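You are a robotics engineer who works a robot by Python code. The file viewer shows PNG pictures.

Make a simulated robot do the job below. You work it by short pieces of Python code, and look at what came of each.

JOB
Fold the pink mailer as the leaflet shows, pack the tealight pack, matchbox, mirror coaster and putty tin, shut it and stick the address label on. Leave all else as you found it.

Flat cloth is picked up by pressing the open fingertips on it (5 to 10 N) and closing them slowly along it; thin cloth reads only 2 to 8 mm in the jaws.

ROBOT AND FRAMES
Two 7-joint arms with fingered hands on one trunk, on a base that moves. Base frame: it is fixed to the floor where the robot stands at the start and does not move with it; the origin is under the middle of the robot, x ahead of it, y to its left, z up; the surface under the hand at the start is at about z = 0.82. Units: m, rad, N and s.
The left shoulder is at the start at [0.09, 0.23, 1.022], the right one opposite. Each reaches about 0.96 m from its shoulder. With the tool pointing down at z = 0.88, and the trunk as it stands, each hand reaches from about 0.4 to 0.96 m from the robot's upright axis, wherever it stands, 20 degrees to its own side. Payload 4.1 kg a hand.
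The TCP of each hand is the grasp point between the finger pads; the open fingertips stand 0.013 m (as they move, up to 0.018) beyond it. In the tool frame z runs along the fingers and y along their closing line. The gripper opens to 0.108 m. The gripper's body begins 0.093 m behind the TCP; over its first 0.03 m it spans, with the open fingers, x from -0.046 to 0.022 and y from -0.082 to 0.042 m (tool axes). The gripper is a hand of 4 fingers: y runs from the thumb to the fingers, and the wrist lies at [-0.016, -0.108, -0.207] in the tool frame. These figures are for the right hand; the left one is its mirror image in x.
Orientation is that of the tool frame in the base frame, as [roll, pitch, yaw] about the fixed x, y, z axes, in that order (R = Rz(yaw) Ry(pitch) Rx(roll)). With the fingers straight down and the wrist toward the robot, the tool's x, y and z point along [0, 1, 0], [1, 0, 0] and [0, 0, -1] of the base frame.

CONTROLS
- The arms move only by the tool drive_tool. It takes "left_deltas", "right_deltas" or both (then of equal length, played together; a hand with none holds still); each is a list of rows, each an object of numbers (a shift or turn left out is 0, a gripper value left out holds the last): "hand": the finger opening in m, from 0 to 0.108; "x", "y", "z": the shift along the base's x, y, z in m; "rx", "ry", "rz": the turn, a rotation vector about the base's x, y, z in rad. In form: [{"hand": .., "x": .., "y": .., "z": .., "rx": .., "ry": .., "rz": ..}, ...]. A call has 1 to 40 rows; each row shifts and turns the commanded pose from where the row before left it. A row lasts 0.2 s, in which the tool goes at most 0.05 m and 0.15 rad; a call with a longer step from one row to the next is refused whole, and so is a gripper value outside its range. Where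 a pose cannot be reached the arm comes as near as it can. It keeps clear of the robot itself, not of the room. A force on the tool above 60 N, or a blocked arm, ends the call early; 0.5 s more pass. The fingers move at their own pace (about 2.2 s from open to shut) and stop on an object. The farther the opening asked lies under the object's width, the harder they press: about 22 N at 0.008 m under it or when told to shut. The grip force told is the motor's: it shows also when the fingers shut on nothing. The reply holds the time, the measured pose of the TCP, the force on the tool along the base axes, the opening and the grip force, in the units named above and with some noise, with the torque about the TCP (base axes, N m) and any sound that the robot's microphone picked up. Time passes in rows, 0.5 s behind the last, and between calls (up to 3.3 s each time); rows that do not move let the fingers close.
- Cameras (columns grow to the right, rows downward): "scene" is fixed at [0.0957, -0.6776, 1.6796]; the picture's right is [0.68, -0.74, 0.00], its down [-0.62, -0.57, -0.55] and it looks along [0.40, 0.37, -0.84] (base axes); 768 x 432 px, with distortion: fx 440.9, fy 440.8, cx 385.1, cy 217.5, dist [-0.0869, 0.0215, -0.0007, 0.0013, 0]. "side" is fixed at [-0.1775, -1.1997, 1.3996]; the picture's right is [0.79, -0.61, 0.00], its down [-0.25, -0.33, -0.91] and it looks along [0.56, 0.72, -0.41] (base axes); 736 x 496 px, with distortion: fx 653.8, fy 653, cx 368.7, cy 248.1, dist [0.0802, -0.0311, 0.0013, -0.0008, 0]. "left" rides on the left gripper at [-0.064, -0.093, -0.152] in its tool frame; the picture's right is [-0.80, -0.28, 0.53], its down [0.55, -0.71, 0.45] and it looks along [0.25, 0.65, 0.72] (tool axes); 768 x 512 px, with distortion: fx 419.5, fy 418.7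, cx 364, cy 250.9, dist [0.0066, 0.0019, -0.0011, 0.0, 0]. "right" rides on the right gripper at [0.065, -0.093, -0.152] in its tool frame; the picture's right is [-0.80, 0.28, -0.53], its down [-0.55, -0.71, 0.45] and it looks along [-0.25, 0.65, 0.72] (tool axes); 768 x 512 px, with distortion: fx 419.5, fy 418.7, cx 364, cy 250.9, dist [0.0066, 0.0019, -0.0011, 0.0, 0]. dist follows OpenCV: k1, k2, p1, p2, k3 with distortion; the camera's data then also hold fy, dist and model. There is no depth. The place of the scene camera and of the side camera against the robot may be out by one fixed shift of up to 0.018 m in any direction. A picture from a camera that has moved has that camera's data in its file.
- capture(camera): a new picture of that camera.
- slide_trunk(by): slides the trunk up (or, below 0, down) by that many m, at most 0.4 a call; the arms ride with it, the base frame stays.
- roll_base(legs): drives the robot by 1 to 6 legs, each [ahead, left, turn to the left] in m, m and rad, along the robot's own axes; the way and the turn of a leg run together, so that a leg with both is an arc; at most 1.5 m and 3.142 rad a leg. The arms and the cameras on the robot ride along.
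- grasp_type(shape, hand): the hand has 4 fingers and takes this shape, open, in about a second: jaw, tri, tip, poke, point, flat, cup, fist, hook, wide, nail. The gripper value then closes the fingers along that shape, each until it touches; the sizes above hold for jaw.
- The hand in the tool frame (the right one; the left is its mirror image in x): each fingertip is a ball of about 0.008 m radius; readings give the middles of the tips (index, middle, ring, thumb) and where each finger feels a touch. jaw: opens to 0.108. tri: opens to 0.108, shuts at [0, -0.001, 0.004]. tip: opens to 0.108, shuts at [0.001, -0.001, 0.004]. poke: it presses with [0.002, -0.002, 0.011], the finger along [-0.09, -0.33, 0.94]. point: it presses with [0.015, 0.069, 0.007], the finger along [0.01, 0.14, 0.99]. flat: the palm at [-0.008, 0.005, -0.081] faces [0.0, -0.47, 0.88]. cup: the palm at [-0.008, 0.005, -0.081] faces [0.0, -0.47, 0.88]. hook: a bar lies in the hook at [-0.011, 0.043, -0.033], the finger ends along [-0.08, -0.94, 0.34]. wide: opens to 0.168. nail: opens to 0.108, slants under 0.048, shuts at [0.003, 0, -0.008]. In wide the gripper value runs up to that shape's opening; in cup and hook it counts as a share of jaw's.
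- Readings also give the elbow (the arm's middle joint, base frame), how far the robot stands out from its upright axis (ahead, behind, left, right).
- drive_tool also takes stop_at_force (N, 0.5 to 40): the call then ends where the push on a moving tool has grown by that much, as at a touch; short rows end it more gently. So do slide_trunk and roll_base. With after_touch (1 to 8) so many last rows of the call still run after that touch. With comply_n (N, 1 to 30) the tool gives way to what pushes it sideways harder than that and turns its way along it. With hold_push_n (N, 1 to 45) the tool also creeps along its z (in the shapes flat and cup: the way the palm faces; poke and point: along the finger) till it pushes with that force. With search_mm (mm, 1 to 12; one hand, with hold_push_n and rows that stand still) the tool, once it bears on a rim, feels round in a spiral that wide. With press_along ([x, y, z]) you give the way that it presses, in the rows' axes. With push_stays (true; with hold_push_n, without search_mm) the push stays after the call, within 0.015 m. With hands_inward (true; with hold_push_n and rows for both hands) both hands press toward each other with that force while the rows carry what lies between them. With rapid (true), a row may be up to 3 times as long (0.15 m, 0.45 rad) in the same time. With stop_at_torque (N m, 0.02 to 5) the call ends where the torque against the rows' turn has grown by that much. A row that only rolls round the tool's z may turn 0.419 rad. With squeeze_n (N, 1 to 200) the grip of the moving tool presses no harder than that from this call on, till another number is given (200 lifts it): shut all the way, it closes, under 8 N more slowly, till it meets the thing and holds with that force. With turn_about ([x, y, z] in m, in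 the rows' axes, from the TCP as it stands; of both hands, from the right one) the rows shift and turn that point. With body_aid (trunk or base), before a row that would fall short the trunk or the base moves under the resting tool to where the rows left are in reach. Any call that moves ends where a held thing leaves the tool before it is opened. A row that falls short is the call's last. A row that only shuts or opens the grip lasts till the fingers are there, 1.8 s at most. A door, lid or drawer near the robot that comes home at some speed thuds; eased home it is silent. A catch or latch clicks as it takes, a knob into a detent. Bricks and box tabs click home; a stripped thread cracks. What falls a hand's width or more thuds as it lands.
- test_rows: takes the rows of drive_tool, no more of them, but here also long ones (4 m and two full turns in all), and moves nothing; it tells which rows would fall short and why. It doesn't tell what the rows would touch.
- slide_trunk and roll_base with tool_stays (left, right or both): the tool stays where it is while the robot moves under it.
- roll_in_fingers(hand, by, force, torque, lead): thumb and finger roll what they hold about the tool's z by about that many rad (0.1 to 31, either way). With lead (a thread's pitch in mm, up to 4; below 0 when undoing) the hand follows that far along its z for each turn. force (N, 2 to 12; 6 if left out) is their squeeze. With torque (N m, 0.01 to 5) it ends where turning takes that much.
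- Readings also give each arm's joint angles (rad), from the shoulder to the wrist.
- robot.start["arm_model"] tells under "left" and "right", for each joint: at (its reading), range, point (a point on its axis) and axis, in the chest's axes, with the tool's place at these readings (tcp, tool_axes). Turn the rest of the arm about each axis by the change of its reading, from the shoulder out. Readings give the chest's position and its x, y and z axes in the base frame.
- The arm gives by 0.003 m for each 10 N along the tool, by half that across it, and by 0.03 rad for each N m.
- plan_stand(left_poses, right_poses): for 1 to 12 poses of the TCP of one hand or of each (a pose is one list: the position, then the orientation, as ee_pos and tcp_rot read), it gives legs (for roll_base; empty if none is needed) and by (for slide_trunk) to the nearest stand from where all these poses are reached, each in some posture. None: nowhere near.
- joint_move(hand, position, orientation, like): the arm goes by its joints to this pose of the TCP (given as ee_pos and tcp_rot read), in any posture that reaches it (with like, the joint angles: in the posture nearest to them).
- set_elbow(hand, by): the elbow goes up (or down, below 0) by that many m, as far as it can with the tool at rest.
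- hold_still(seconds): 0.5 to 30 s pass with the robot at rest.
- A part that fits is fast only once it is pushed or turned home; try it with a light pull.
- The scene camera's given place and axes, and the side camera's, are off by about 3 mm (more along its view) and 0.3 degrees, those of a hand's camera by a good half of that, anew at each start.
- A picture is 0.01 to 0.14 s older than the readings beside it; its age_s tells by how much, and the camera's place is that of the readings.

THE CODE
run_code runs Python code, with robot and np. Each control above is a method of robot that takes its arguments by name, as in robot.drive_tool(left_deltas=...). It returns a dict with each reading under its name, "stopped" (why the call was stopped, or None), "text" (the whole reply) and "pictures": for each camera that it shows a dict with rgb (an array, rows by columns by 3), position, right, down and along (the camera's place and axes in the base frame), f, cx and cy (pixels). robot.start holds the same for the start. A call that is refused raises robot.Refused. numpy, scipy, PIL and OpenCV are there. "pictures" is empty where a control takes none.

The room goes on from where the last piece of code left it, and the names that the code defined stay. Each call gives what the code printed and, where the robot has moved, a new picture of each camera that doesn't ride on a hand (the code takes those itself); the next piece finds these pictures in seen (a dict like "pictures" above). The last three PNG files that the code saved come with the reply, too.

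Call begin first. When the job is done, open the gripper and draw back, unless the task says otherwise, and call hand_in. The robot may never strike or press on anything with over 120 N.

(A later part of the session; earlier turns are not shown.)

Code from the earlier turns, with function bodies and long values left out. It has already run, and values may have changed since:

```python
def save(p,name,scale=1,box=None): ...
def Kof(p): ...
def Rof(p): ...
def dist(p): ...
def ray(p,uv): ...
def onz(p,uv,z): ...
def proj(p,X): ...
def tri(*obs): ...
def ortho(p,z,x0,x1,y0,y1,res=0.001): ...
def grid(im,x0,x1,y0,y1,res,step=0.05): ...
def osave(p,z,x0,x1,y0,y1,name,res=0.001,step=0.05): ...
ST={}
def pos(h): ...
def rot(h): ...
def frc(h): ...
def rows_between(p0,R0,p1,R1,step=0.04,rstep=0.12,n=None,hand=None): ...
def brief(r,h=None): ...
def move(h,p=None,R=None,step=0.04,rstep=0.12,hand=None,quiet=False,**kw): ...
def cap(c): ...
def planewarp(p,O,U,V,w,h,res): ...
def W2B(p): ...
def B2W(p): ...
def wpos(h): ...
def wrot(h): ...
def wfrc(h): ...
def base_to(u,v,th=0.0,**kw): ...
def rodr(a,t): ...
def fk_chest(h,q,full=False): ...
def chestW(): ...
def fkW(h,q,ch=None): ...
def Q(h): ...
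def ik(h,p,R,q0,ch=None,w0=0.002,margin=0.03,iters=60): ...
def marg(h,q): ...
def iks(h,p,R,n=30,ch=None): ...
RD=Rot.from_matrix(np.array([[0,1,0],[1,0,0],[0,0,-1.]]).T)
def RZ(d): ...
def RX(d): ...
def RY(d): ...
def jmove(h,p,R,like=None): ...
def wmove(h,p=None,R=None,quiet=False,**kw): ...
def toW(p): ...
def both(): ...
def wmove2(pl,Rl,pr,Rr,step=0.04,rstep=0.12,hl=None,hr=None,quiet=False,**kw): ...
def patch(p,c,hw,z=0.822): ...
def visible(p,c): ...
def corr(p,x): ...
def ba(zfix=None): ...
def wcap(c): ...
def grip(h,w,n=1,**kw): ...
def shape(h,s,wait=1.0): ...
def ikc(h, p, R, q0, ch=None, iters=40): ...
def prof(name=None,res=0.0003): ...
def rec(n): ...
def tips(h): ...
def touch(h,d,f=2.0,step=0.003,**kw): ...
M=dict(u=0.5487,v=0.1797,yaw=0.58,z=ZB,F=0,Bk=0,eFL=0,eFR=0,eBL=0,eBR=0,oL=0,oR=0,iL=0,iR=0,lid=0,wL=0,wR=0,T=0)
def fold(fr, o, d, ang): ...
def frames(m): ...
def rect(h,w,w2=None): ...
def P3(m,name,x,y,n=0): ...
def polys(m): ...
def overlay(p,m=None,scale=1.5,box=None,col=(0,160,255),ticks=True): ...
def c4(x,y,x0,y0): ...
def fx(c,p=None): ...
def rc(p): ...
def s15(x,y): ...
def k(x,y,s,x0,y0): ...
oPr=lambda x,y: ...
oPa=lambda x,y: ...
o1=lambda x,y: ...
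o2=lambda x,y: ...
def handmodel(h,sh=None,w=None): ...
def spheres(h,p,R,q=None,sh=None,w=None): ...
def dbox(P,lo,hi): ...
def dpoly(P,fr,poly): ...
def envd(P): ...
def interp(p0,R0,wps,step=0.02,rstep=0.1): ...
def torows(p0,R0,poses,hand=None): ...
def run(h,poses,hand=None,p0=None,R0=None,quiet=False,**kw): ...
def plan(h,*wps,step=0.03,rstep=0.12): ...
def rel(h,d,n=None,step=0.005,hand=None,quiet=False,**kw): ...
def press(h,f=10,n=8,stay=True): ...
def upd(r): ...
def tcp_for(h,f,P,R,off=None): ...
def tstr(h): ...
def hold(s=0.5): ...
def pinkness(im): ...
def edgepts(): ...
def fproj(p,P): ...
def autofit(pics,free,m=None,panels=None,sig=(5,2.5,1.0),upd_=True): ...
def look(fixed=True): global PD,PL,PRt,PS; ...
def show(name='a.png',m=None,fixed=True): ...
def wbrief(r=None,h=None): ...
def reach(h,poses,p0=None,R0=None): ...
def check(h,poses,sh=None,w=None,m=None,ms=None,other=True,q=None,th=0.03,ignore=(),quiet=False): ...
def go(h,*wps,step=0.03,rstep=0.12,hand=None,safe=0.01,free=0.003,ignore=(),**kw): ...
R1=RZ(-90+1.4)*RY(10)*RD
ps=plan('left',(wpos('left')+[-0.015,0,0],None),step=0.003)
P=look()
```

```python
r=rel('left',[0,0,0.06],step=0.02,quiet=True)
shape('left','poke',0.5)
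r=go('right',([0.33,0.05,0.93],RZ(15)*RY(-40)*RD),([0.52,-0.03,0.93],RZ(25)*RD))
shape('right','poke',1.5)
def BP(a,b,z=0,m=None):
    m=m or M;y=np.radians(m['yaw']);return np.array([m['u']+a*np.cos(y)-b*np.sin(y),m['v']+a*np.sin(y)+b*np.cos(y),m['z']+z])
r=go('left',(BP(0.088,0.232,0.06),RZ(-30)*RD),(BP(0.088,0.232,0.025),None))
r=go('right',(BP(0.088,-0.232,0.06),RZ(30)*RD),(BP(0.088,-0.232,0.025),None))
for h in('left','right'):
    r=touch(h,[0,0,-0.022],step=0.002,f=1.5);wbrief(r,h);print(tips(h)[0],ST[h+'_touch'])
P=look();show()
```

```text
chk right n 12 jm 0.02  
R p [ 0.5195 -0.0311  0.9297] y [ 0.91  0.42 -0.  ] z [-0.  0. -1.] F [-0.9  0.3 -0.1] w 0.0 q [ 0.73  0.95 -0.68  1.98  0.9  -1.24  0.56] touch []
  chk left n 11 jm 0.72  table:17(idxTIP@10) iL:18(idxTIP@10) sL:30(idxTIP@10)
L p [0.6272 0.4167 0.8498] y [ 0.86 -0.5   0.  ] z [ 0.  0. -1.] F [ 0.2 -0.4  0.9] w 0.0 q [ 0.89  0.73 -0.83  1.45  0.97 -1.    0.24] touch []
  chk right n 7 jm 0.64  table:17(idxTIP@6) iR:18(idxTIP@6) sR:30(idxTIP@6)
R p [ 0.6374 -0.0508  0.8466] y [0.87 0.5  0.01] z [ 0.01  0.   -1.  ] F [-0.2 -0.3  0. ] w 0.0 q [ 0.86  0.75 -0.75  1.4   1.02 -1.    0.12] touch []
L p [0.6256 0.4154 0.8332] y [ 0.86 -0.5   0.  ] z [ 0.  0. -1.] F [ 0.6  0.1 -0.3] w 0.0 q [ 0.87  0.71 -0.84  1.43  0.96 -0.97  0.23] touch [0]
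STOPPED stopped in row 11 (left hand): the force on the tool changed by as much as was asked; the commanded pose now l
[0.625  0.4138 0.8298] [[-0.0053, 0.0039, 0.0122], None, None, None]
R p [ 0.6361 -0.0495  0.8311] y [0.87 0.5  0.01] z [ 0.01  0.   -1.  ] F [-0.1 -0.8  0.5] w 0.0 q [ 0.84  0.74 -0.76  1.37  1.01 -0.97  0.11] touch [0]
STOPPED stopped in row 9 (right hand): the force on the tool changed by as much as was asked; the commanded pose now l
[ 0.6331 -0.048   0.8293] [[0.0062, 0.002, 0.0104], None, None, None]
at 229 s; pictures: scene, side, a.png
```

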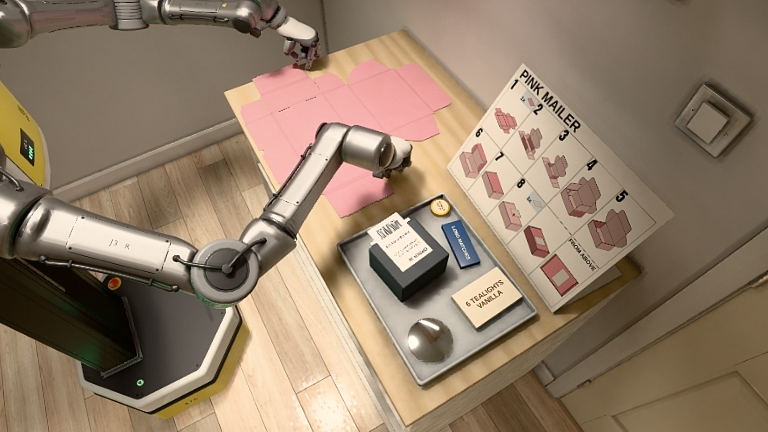

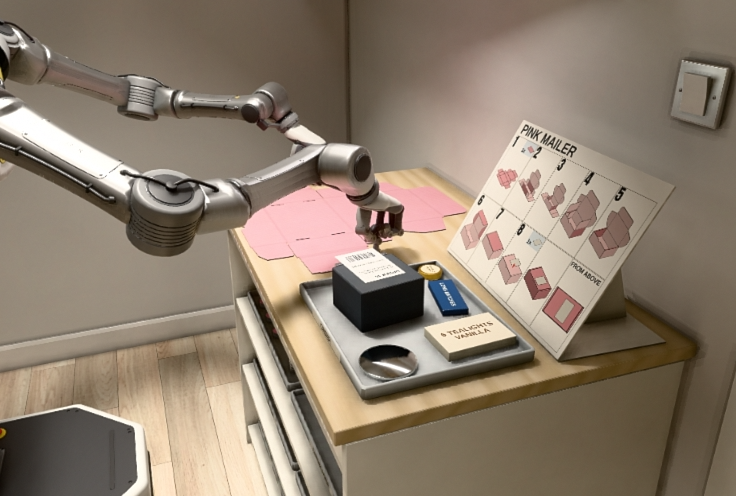

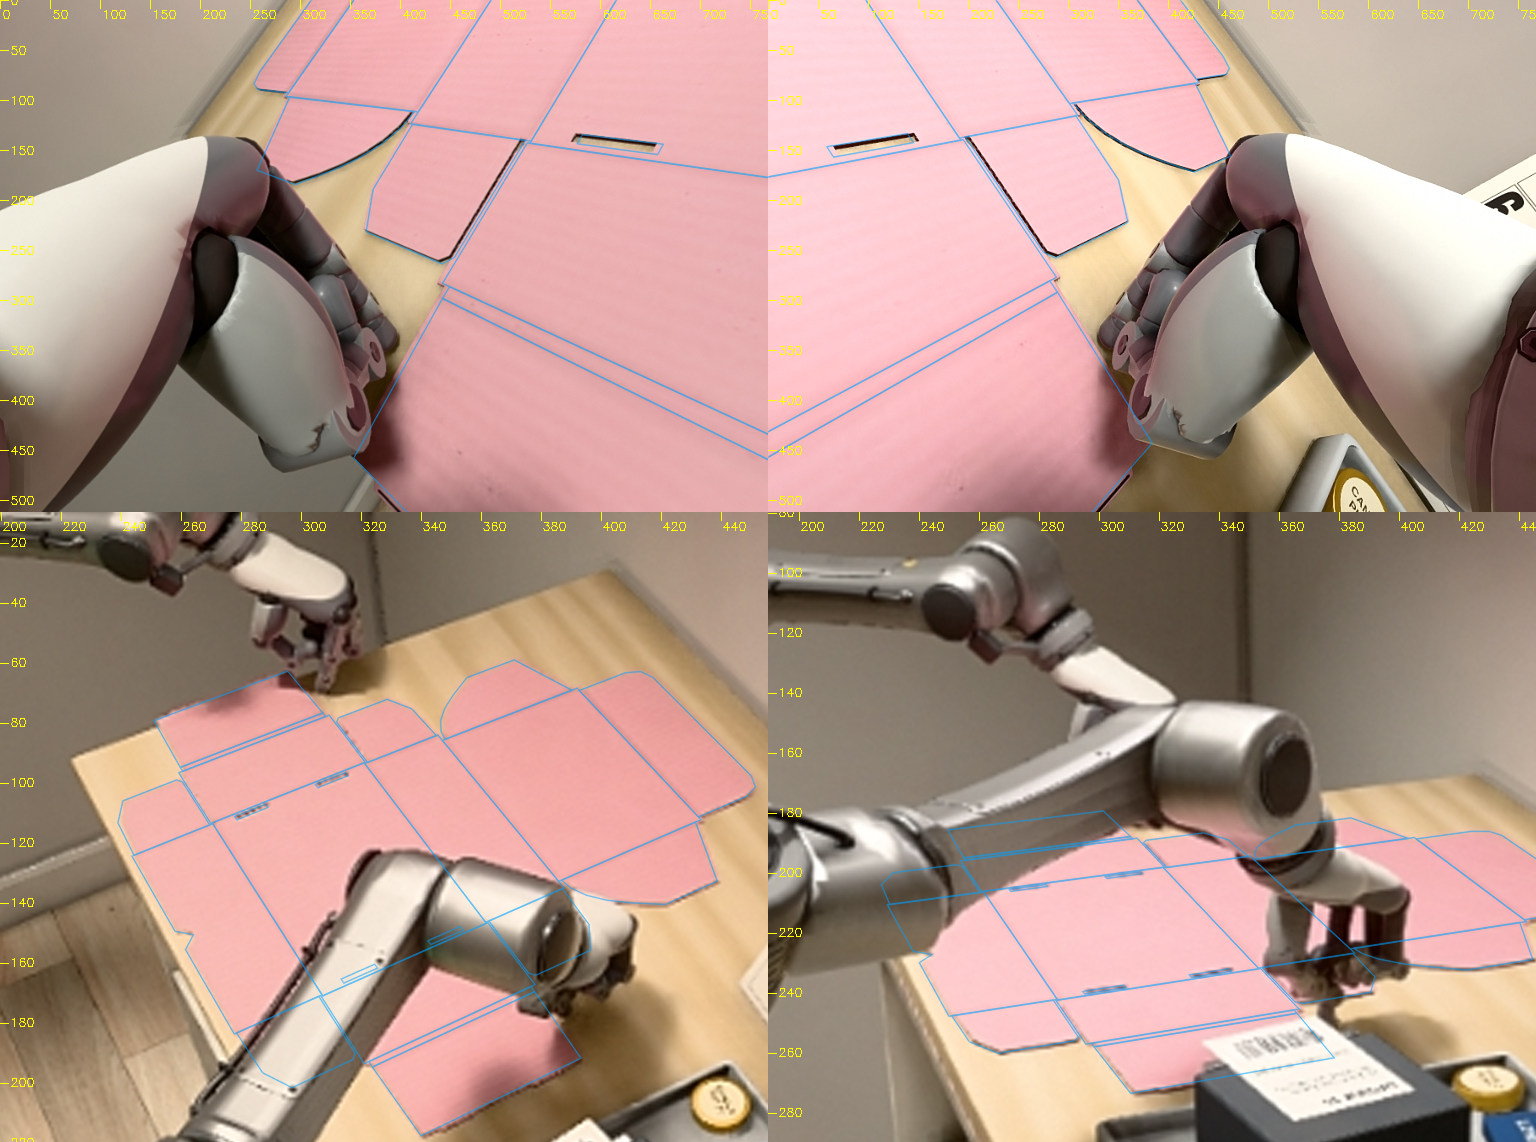

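```python
def run2(pl_,pr_,hl=None,hr=None,quiet=False,**kw):
    n=max(len(pl_),len(pr_))
    pl_=pl_+[pl_[-1]]*(n-len(pl_));pr_=pr_+[pr_[-1]]*(n-len(pr_))
    L=torows(wpos('left'),wrot('left'),pl_,hl);R_=torows(wpos('right'),wrot('right'),pr_,hr)
    while L:
        r=upd(robot.drive_tool(left_deltas=L[:40],right_deltas=R_[:40],**kw));L=L[40:];R_=R_[40:]
        if r['stopped']:break
    if not quiet:wbrief(r)
    return r
def line(h,d,n):
    p0=wpos(h);R0=wrot(h);return [(p0+np.array(d)*(i+1)/n,R0) for i in range(n)]
r=run2(line('left',[0.566-0.625,0,-0.0003],20),line('right',[0.566-0.6335,0,-0.0003],20),hold_push_n=1.5,press_along=[0,0,-1])
M['u']=0.492;M['yaw']=0
P=look();autofit(P,['u','v','yaw']);show()
```

```text
L p [0.5682 0.417  0.8332] y [ 0.87 -0.5   0.  ] z [ 0.  0. -1.] F [0.5 0.5 3.1] w 0.0 q [ 0.76  0.79 -0.82  1.68  0.86 -1.02  0.36] touch [0]
R p [ 0.5702 -0.0506  0.8347] y [0.87 0.5  0.  ] z [ 0.01 -0.   -1.  ] F [1.2 0.6 2.9] w 0.0 q [ 0.7   0.84 -0.73  1.67  0.91 -1.02  0.27] touch [0]
fit {'u': 0.4965, 'v': 0.1823, 'yaw': 1.2} score 93.8
at 234 s; pictures: scene, side, a.png
```

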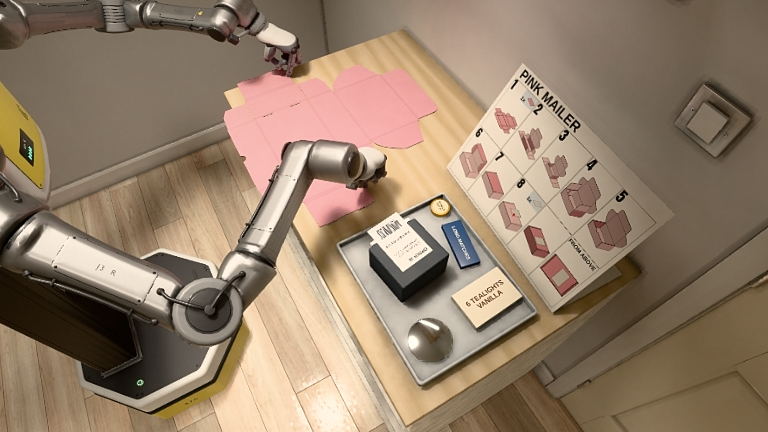

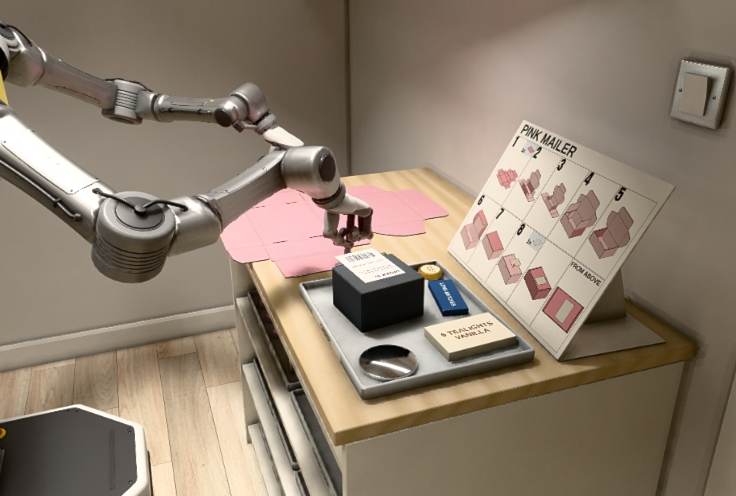

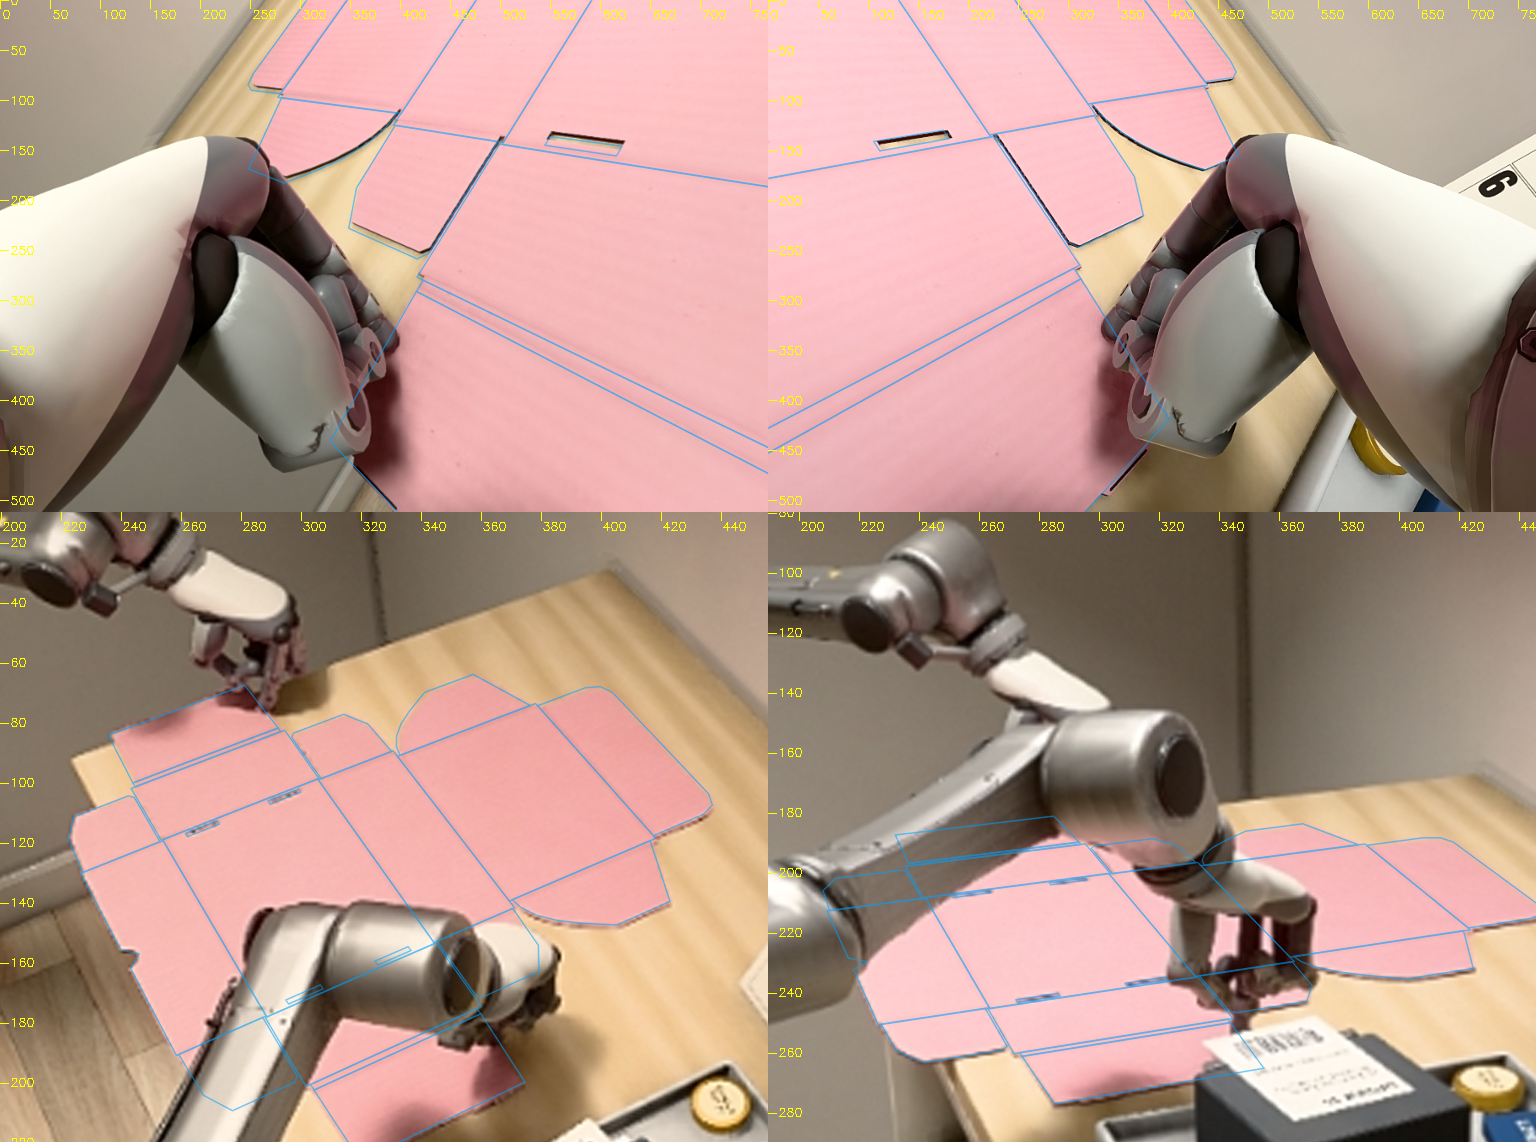

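```python
r=run2(line('left',[0.004,0,0.06],3),line('right',[0.004,0,0.06],3),quiet=True)
shape('left','tip',0);grip('left',0.108);shape('right','point',0.5)
r=go('left',(BP(0.04,0.01,0.05),RZ(-90)*RD),(BP(0.04,0.01,0.022),None))
r=touch('left',[0,0,-0.022],step=0.002);r=press('left',12,n=8);print(tips('left')[[0,3]])
r=go('right',([0.45,-0.03,0.93],RZ(15)*RY(-20)*RD),([0.27,0.08,0.88],RY(-55)*RD))
hold(0.5);print(ST['right_fingertips'])
IDXP=np.array(ST['right_fingertips'][0])
def arcF(a,rho=0.06,b=-0.025,off=0.0105):
    m=dict(M,F=a);return P3(m,'F',rho,b,-off),m
def RF(a): return RY(-(65-25*min(a,90)/90))*RD
p,m=arcF(-15)
r=go('right',(tcp_for('right',0,p+[-0.05,0,0],RF(0)),RF(0)),(tcp_for('right',0,p,RF(0)),None))
print(tips('right')[0])
P=look();autofit(P,['u','v','yaw']);show()
```

```text
chk left n 10 jm 0.80  base:11(idxTIP@9) table:14(idxTIP@9) Bk:27(thumbTIP@9)
L p [0.5383 0.1931 0.8476] y [-0. -1.  0.] z [-0. -0. -1.] F [ 0.2 -0.4 -0.3] w 0.1005 q [ 1.07  0.44 -0.92  1.34  1.49 -1.18 -0.68] touch []
L p [0.5396 0.1907 0.8331] y [ 0.   -1.    0.01] z [ 0.   -0.01 -1.  ] F [-1.  -1.1 13.1] w 0.0961 q [ 1.05  0.43 -0.92  1.31  1.48 -1.16 -0.71] touch [0, 3]
[[0.5393 0.1335 0.8295]
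 [0.5465 0.2497 0.8319]]
  chk right n 13 jm 0.12  
R p [0.2705 0.0818 0.8807] y [ 0.57 -0.    0.82] z [ 0.82  0.   -0.57] F [-0.7 -0.5 -0.5] w 0.1035 q [-0.42  0.33 -0.72  2.19 -1.54 -0.67  1.48] touch []
[[0.0147, 0.0669, 0.0001], [-0.0115, -0.0084, -0.0615], [-0.0266, -0.0108, -0.0682], [0.0102, 0.0339, -0.0296]]
  chk right n 8 jm 0.43  table:7(idxTIP@7) F:11(idx1@7)
R p [0.337  0.1401 0.7366] y [0.42 0.   0.91] z [ 0.91 -0.01 -0.42] F [-0.2 -0.3  0.3] w 0.1035 q [-0.11  0.29 -0.83  1.49 -2.01 -0.96  2.19] touch []
[0.3656 0.1549 0.7971]
fit {'u': 0.4932, 'v': 0.1819, 'yaw': 0.7} score 90.8
at 252 s; pictures: scene, side, a.png
```

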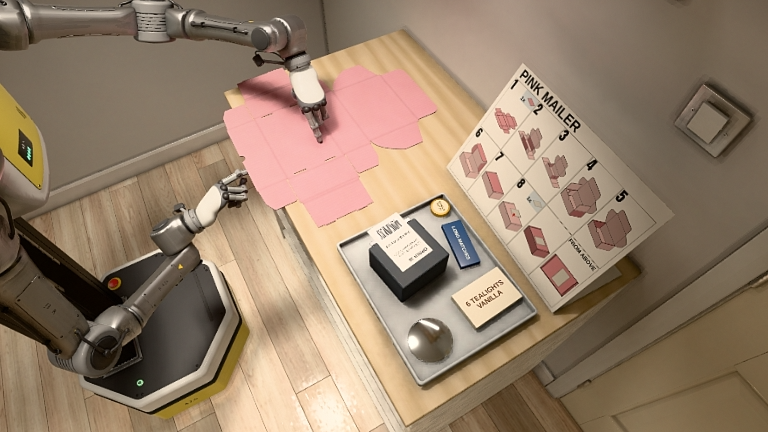

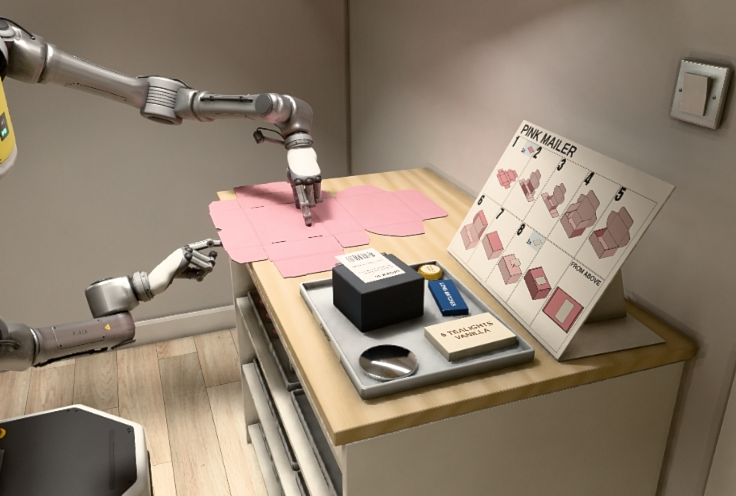

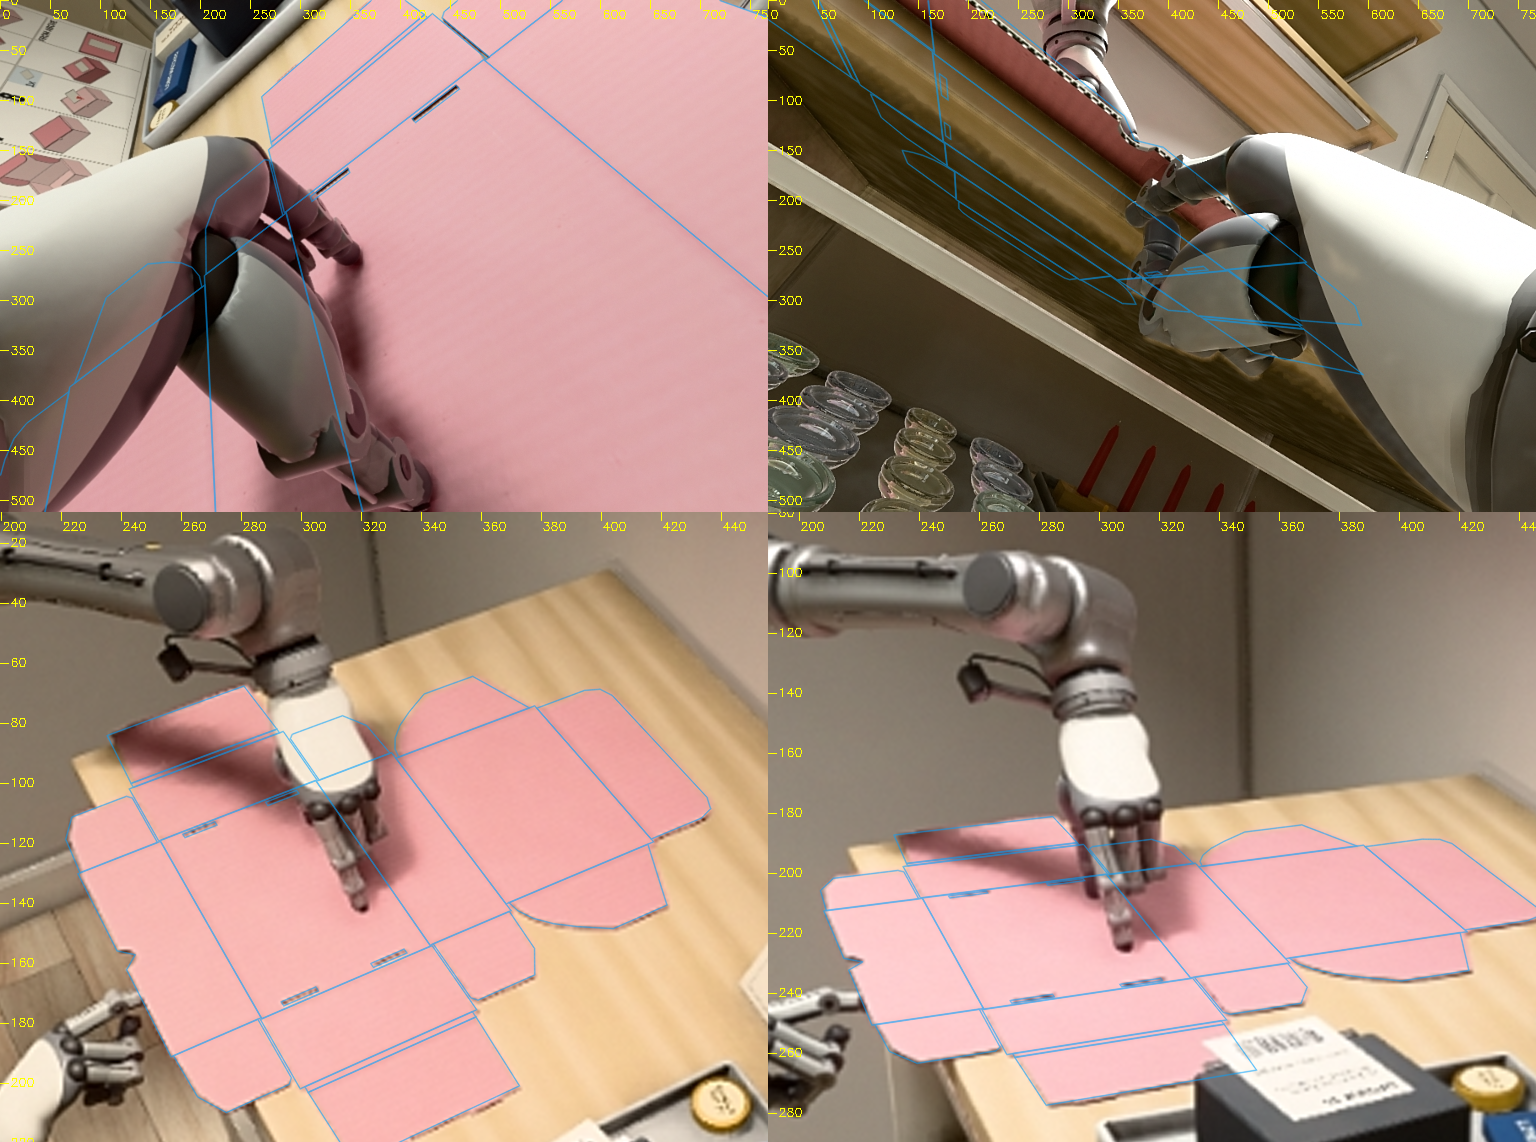

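```python
def RF(a): return RY(-(65-25*np.clip(a,0,90)/90))*RD
def posesF(angs):
    ps=[];ms=[]
    for a in angs:
        p,m=arcF(a);ps.append((p-RF(a).apply(IDXP),RF(a)));ms.append(dict(m,F=max(a,0)))
    return ps,ms
ps,ms=posesF(np.arange(-12,131,4));check('right',ps,ms=ms);reach('right',ps)
prev=-15
for a in(10,25,45,70,100):
    ps,ms=posesF(np.linspace(prev,a,int((a-prev)/4)+1)[1:]);prev=a
    r=run('right',ps,quiet=True,stop_at_force=8);hold(0.7)
    print(a,tips('right')[0],'F',wfrc('right').round(1),'L',wfrc('left').round(1),ST['right_touch'],r['stopped'])
    if r['stopped']:break
M['F']=prev
P=look();autofit(P,['u','v','yaw','F']);show()
```

```text
chk right n 36 jm 0.43  F:-3(idx1@3) table:12(idxTIP@0)
10 [0.3557 0.155  0.8244] F [-0.6  0.1 -2.5] L [ 0.8 -2.1 11.4] [[0.0152, 0.0735, -0.0182], None, None, None] None
25 [0.3565 0.1557 0.8417] F [-1.2 -0.1 -2.4] L [ 1.1 -1.  11.2] [[0.0149, 0.0744, -0.0192], None, None, None] None
45 [0.3695 0.1574 0.8565] F [-3.   1.  -2.8] L [ 1.6 -2.4 12.7] [[0.0149, 0.0729, -0.019], None, None, None] None
70 [0.3861 0.1556 0.8779] F [-3.2  0.8 -3.1] L [ 3.7 -1.2 13.2] [[0.0144, 0.0741, -0.0191], None, None, None] None
100 [0.4165 0.1567 0.8865] F [-6.2 -0.7 -2.5] L [ 8.3 -1.6 13.6] [[0.0105, 0.0763, -0.0042], None, None, None] None
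fit {'u': 0.4936, 'v': 0.1802, 'yaw': 1.0, 'F': 72.9} score 45.7
at 267 s; pictures: scene, side, a.png
```

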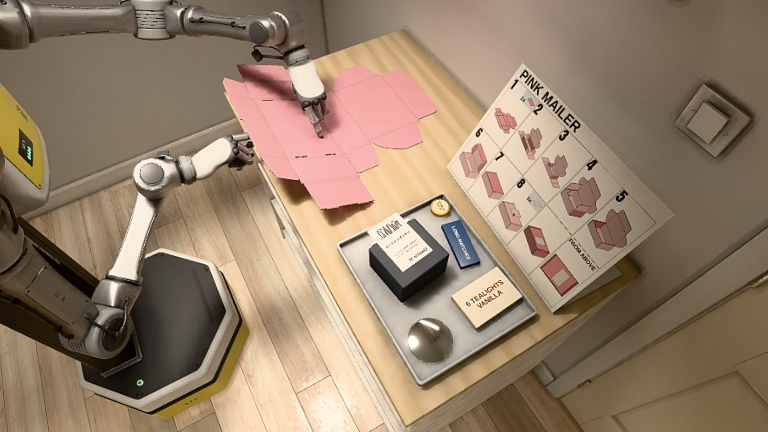

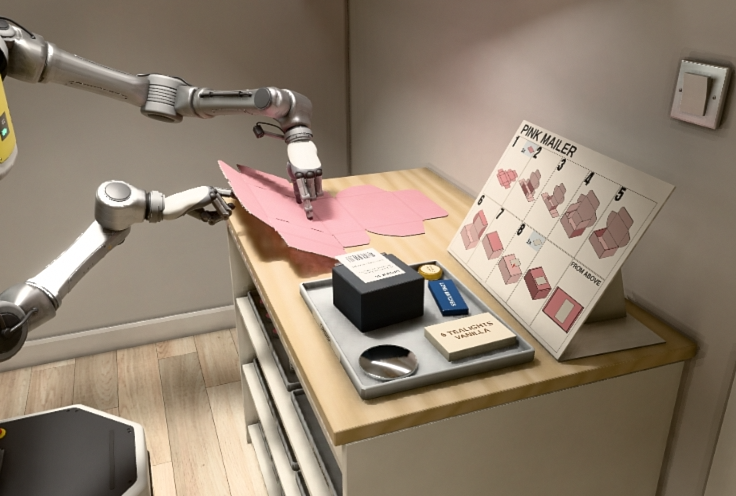

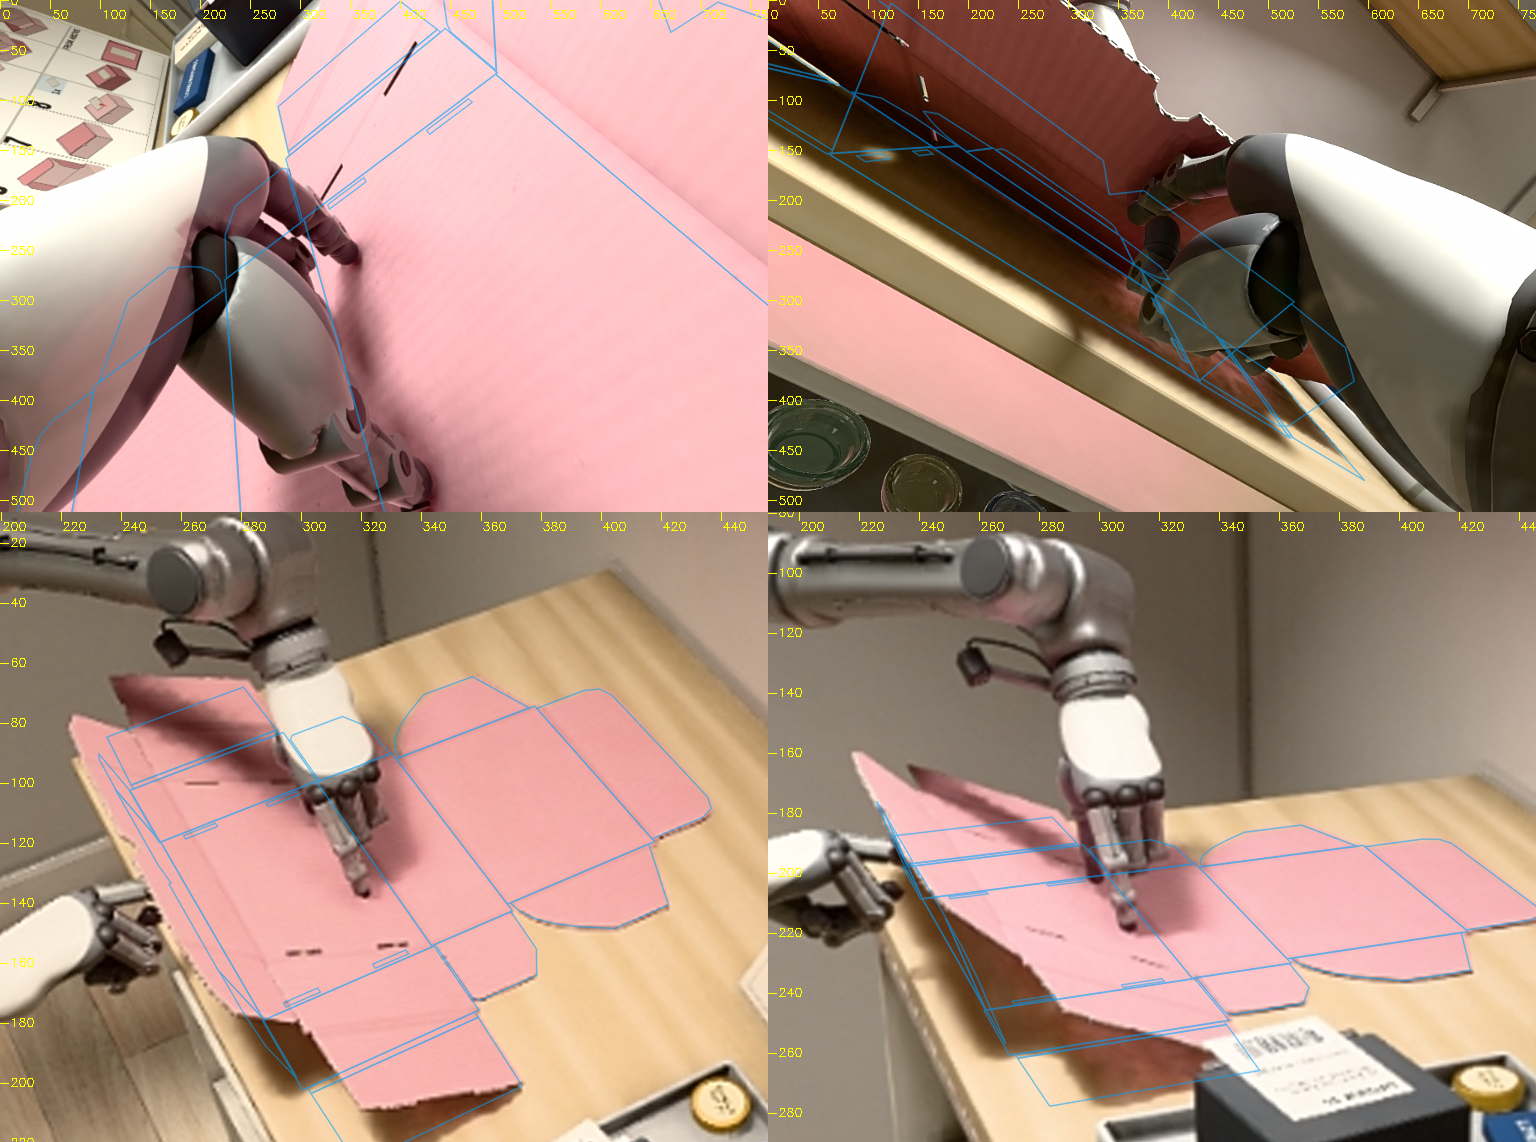

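```python
ps,ms=posesF(np.linspace(100,-12,20)[1:])
r=run('right',ps);hold(0.5)
M['F']=10
P=look();autofit(P,['u','v','yaw','F','Bk']);show();wbrief()
```

```text
R p [0.3349 0.1379 0.7394] y [ 0.42 -0.    0.91] z [ 0.91 -0.   -0.42] F [-0.7 -0.4  0.2] w 0.0001 q [-0.05  0.34 -0.94  1.5  -1.89 -1.06  2.14] touch []
fit {'u': 0.4902, 'v': 0.1819, 'yaw': 0.8, 'F': 9.6, 'Bk': 5.7} score 88.0
L p [0.5382 0.1894 0.8329] y [-0.   -1.    0.02] z [-0.   -0.02 -1.  ] F [-2.1 -0.  13.5] w 0.0973 q [ 1.05  0.42 -0.91  1.3   1.49 -1.16 -0.73] touch [0, 3]
R p [0.335  0.1381 0.7395] y [ 0.42 -0.    0.91] z [ 0.91 -0.   -0.42] F [ 0.3 -0.3  0.3] w 0.0001 q [-0.05  0.34 -0.94  1.5  -1.89 -1.06  2.14] touch []
at 275 s; pictures: scene, side, a.png
```

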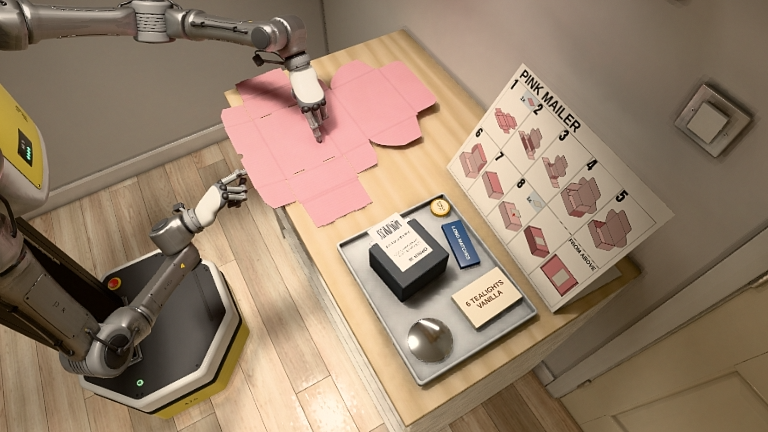

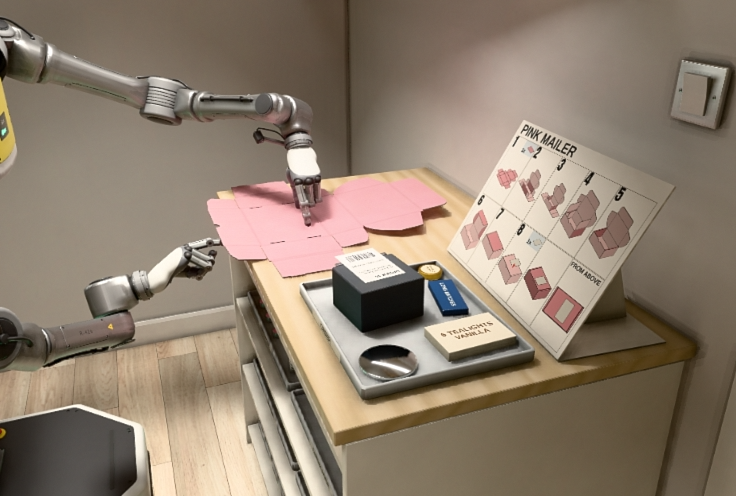

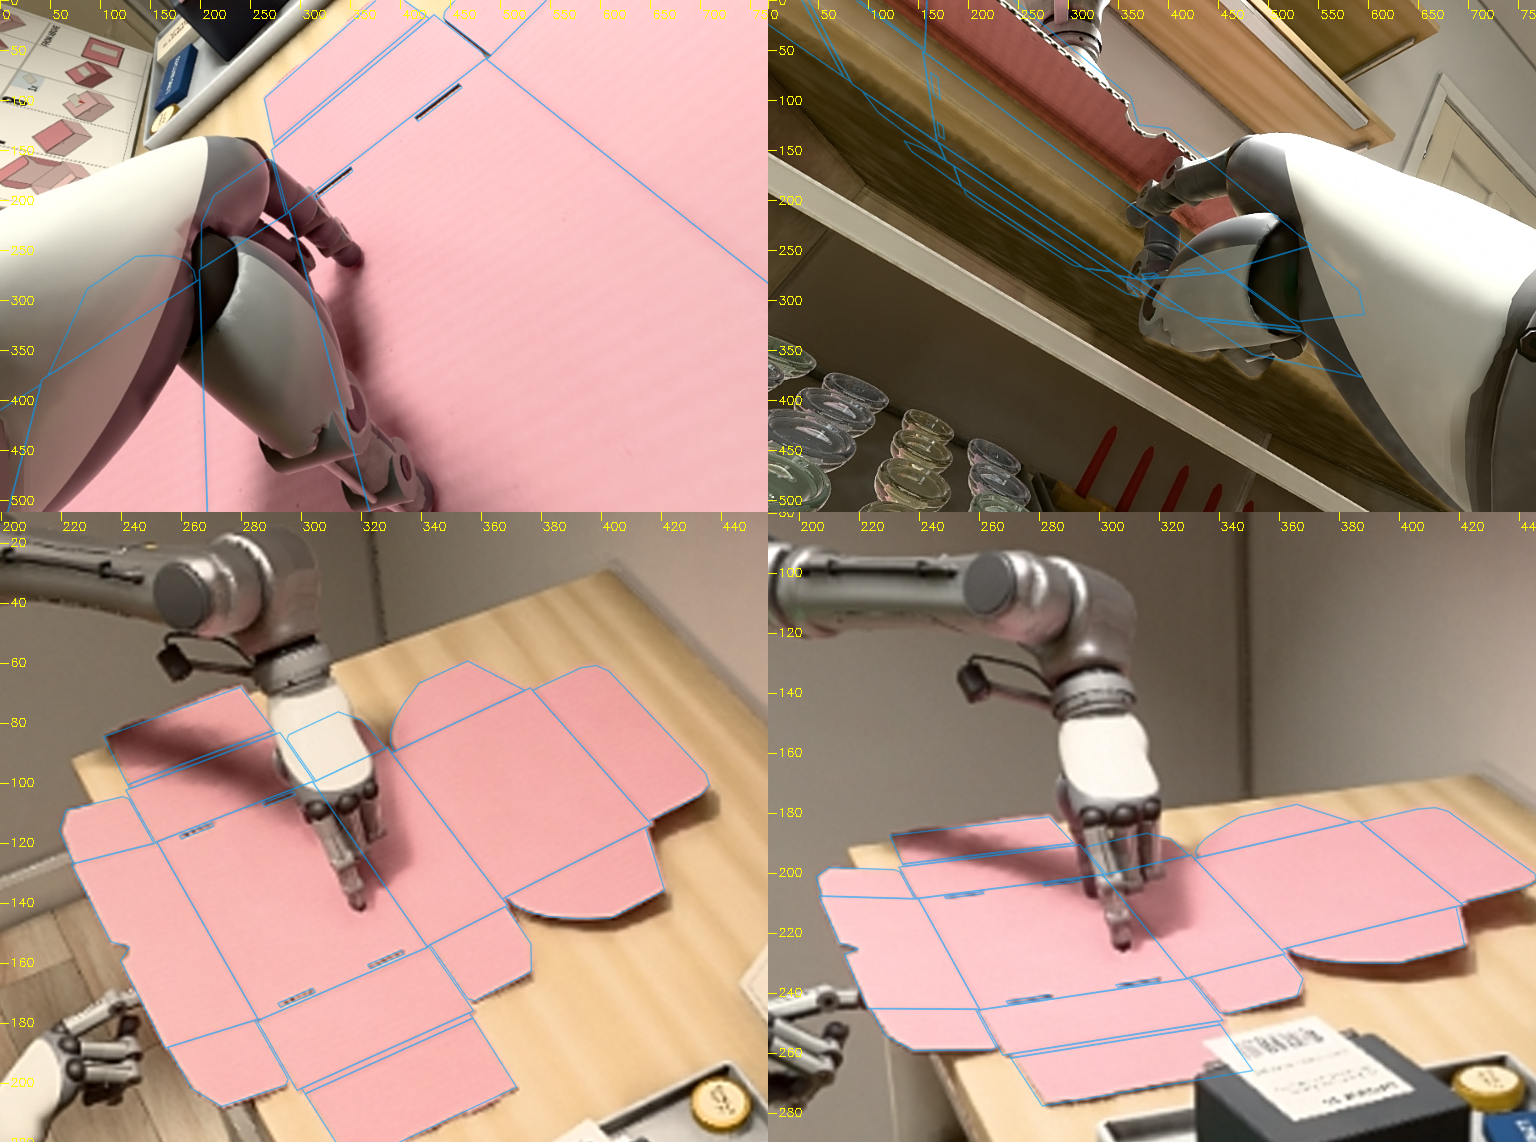

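```python
r=rel('left',[0,0,0.025],step=0.0125,quiet=True)
grip('left',0.108)
R1=RY(15)*RZ(-90)*RD
r=go('left',(BP(-0.022,0.0,0.025),R1))
r=touch('left',[0,0,-0.025],step=0.002);r=press('left',15,n=8);print(tips('left')[[0,3]])
P=look();autofit(P,['u','v','yaw','F','Bk'])
def arcF(a,rho=0.062,b=-0.025,off=0.0105):
    m=dict(M,F=a);return P3(m,'F',rho,b,-off),m
ps,ms=posesF(np.arange(-8,131,4));check('right',ps,ms=ms);reach('right',ps)
prev=-12
for a in(25,45,70,95):
    ps,ms=posesF(np.linspace(prev,a,int((a-prev)/4)+1)[1:]);prev=a
    r=run('right',ps,quiet=True,stop_at_force=8);hold(0.7)
    print(a,tips('right')[0],'F',wfrc('right').round(1),'L',wfrc('left').round(1),wpos('left'),ST['right_touch'],r['stopped'])
    if r['stopped'] or wpos('left')[2]>0.838:break
M['F']=prev
P=look();autofit(P,['u','v','yaw','F']);show()
```

```text
chk left n 3 jm 0.70  base:13(thumbTIP@2) table:16(thumbTIP@2)
L p [0.4684 0.1831 0.8486] y [ 0.01 -1.   -0.  ] z [-0.25  0.   -0.97] F [-0.2 -0.4  0. ] w 0.1037 q [ 1.04  0.44 -0.9   1.41  1.61 -1.31 -0.53] touch []
L p [0.469  0.1813 0.8324] y [ 0.01 -1.   -0.01] z [-0.25  0.01 -0.97] F [-1.9  1.2 15.1] w 0.1039 q [ 1.03  0.42 -0.91  1.37  1.59 -1.3  -0.56] touch [0, 3]
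[[0.4692 0.1205 0.8281]
 [0.4759 0.2429 0.8301]]
fit {'u': 0.4909, 'v': 0.1811, 'yaw': 1.0, 'F': 8.4, 'Bk': 1.6} score 98.5
  chk right n 35 jm 0.46  F:-2(idx2@2) table:17(idxTIP@0) other:18(idxTIP@34)
25 [0.353  0.1552 0.8396] F [-1.2 -0.3 -4. ] L [-2.4  2.  14.8] [0.4694 0.1809 0.8322] [[0.0111, 0.0737, -0.003], None, None, None] None
45 [0.3644 0.1533 0.8601] F [-1.1  0.3 -3.3] L [ 0.6 -0.2 17.2] [0.4706 0.1797 0.8337] [[0.0122, 0.0764, 0.0054], None, None, None] None
70 [0.3829 0.1546 0.8836] F [-3.   0.2 -2.6] L [ 0.5  0.6 15.3] [0.4708 0.1797 0.8341] [[0.0114, 0.0755, 0.0047], None, None, None] None
95 [0.4099 0.1561 0.8876] F [-3.4  0.2  1. ] L [ 0.2 -0.4 16.2] [0.4707 0.1797 0.8342] [[0.0114, 0.0743, 0.0057], None, None, None] None
fit {'u': 0.4915, 'v': 0.181, 'yaw': 1.2, 'F': 93.6} score 108.6
at 296 s; pictures: scene, side, a.png
```

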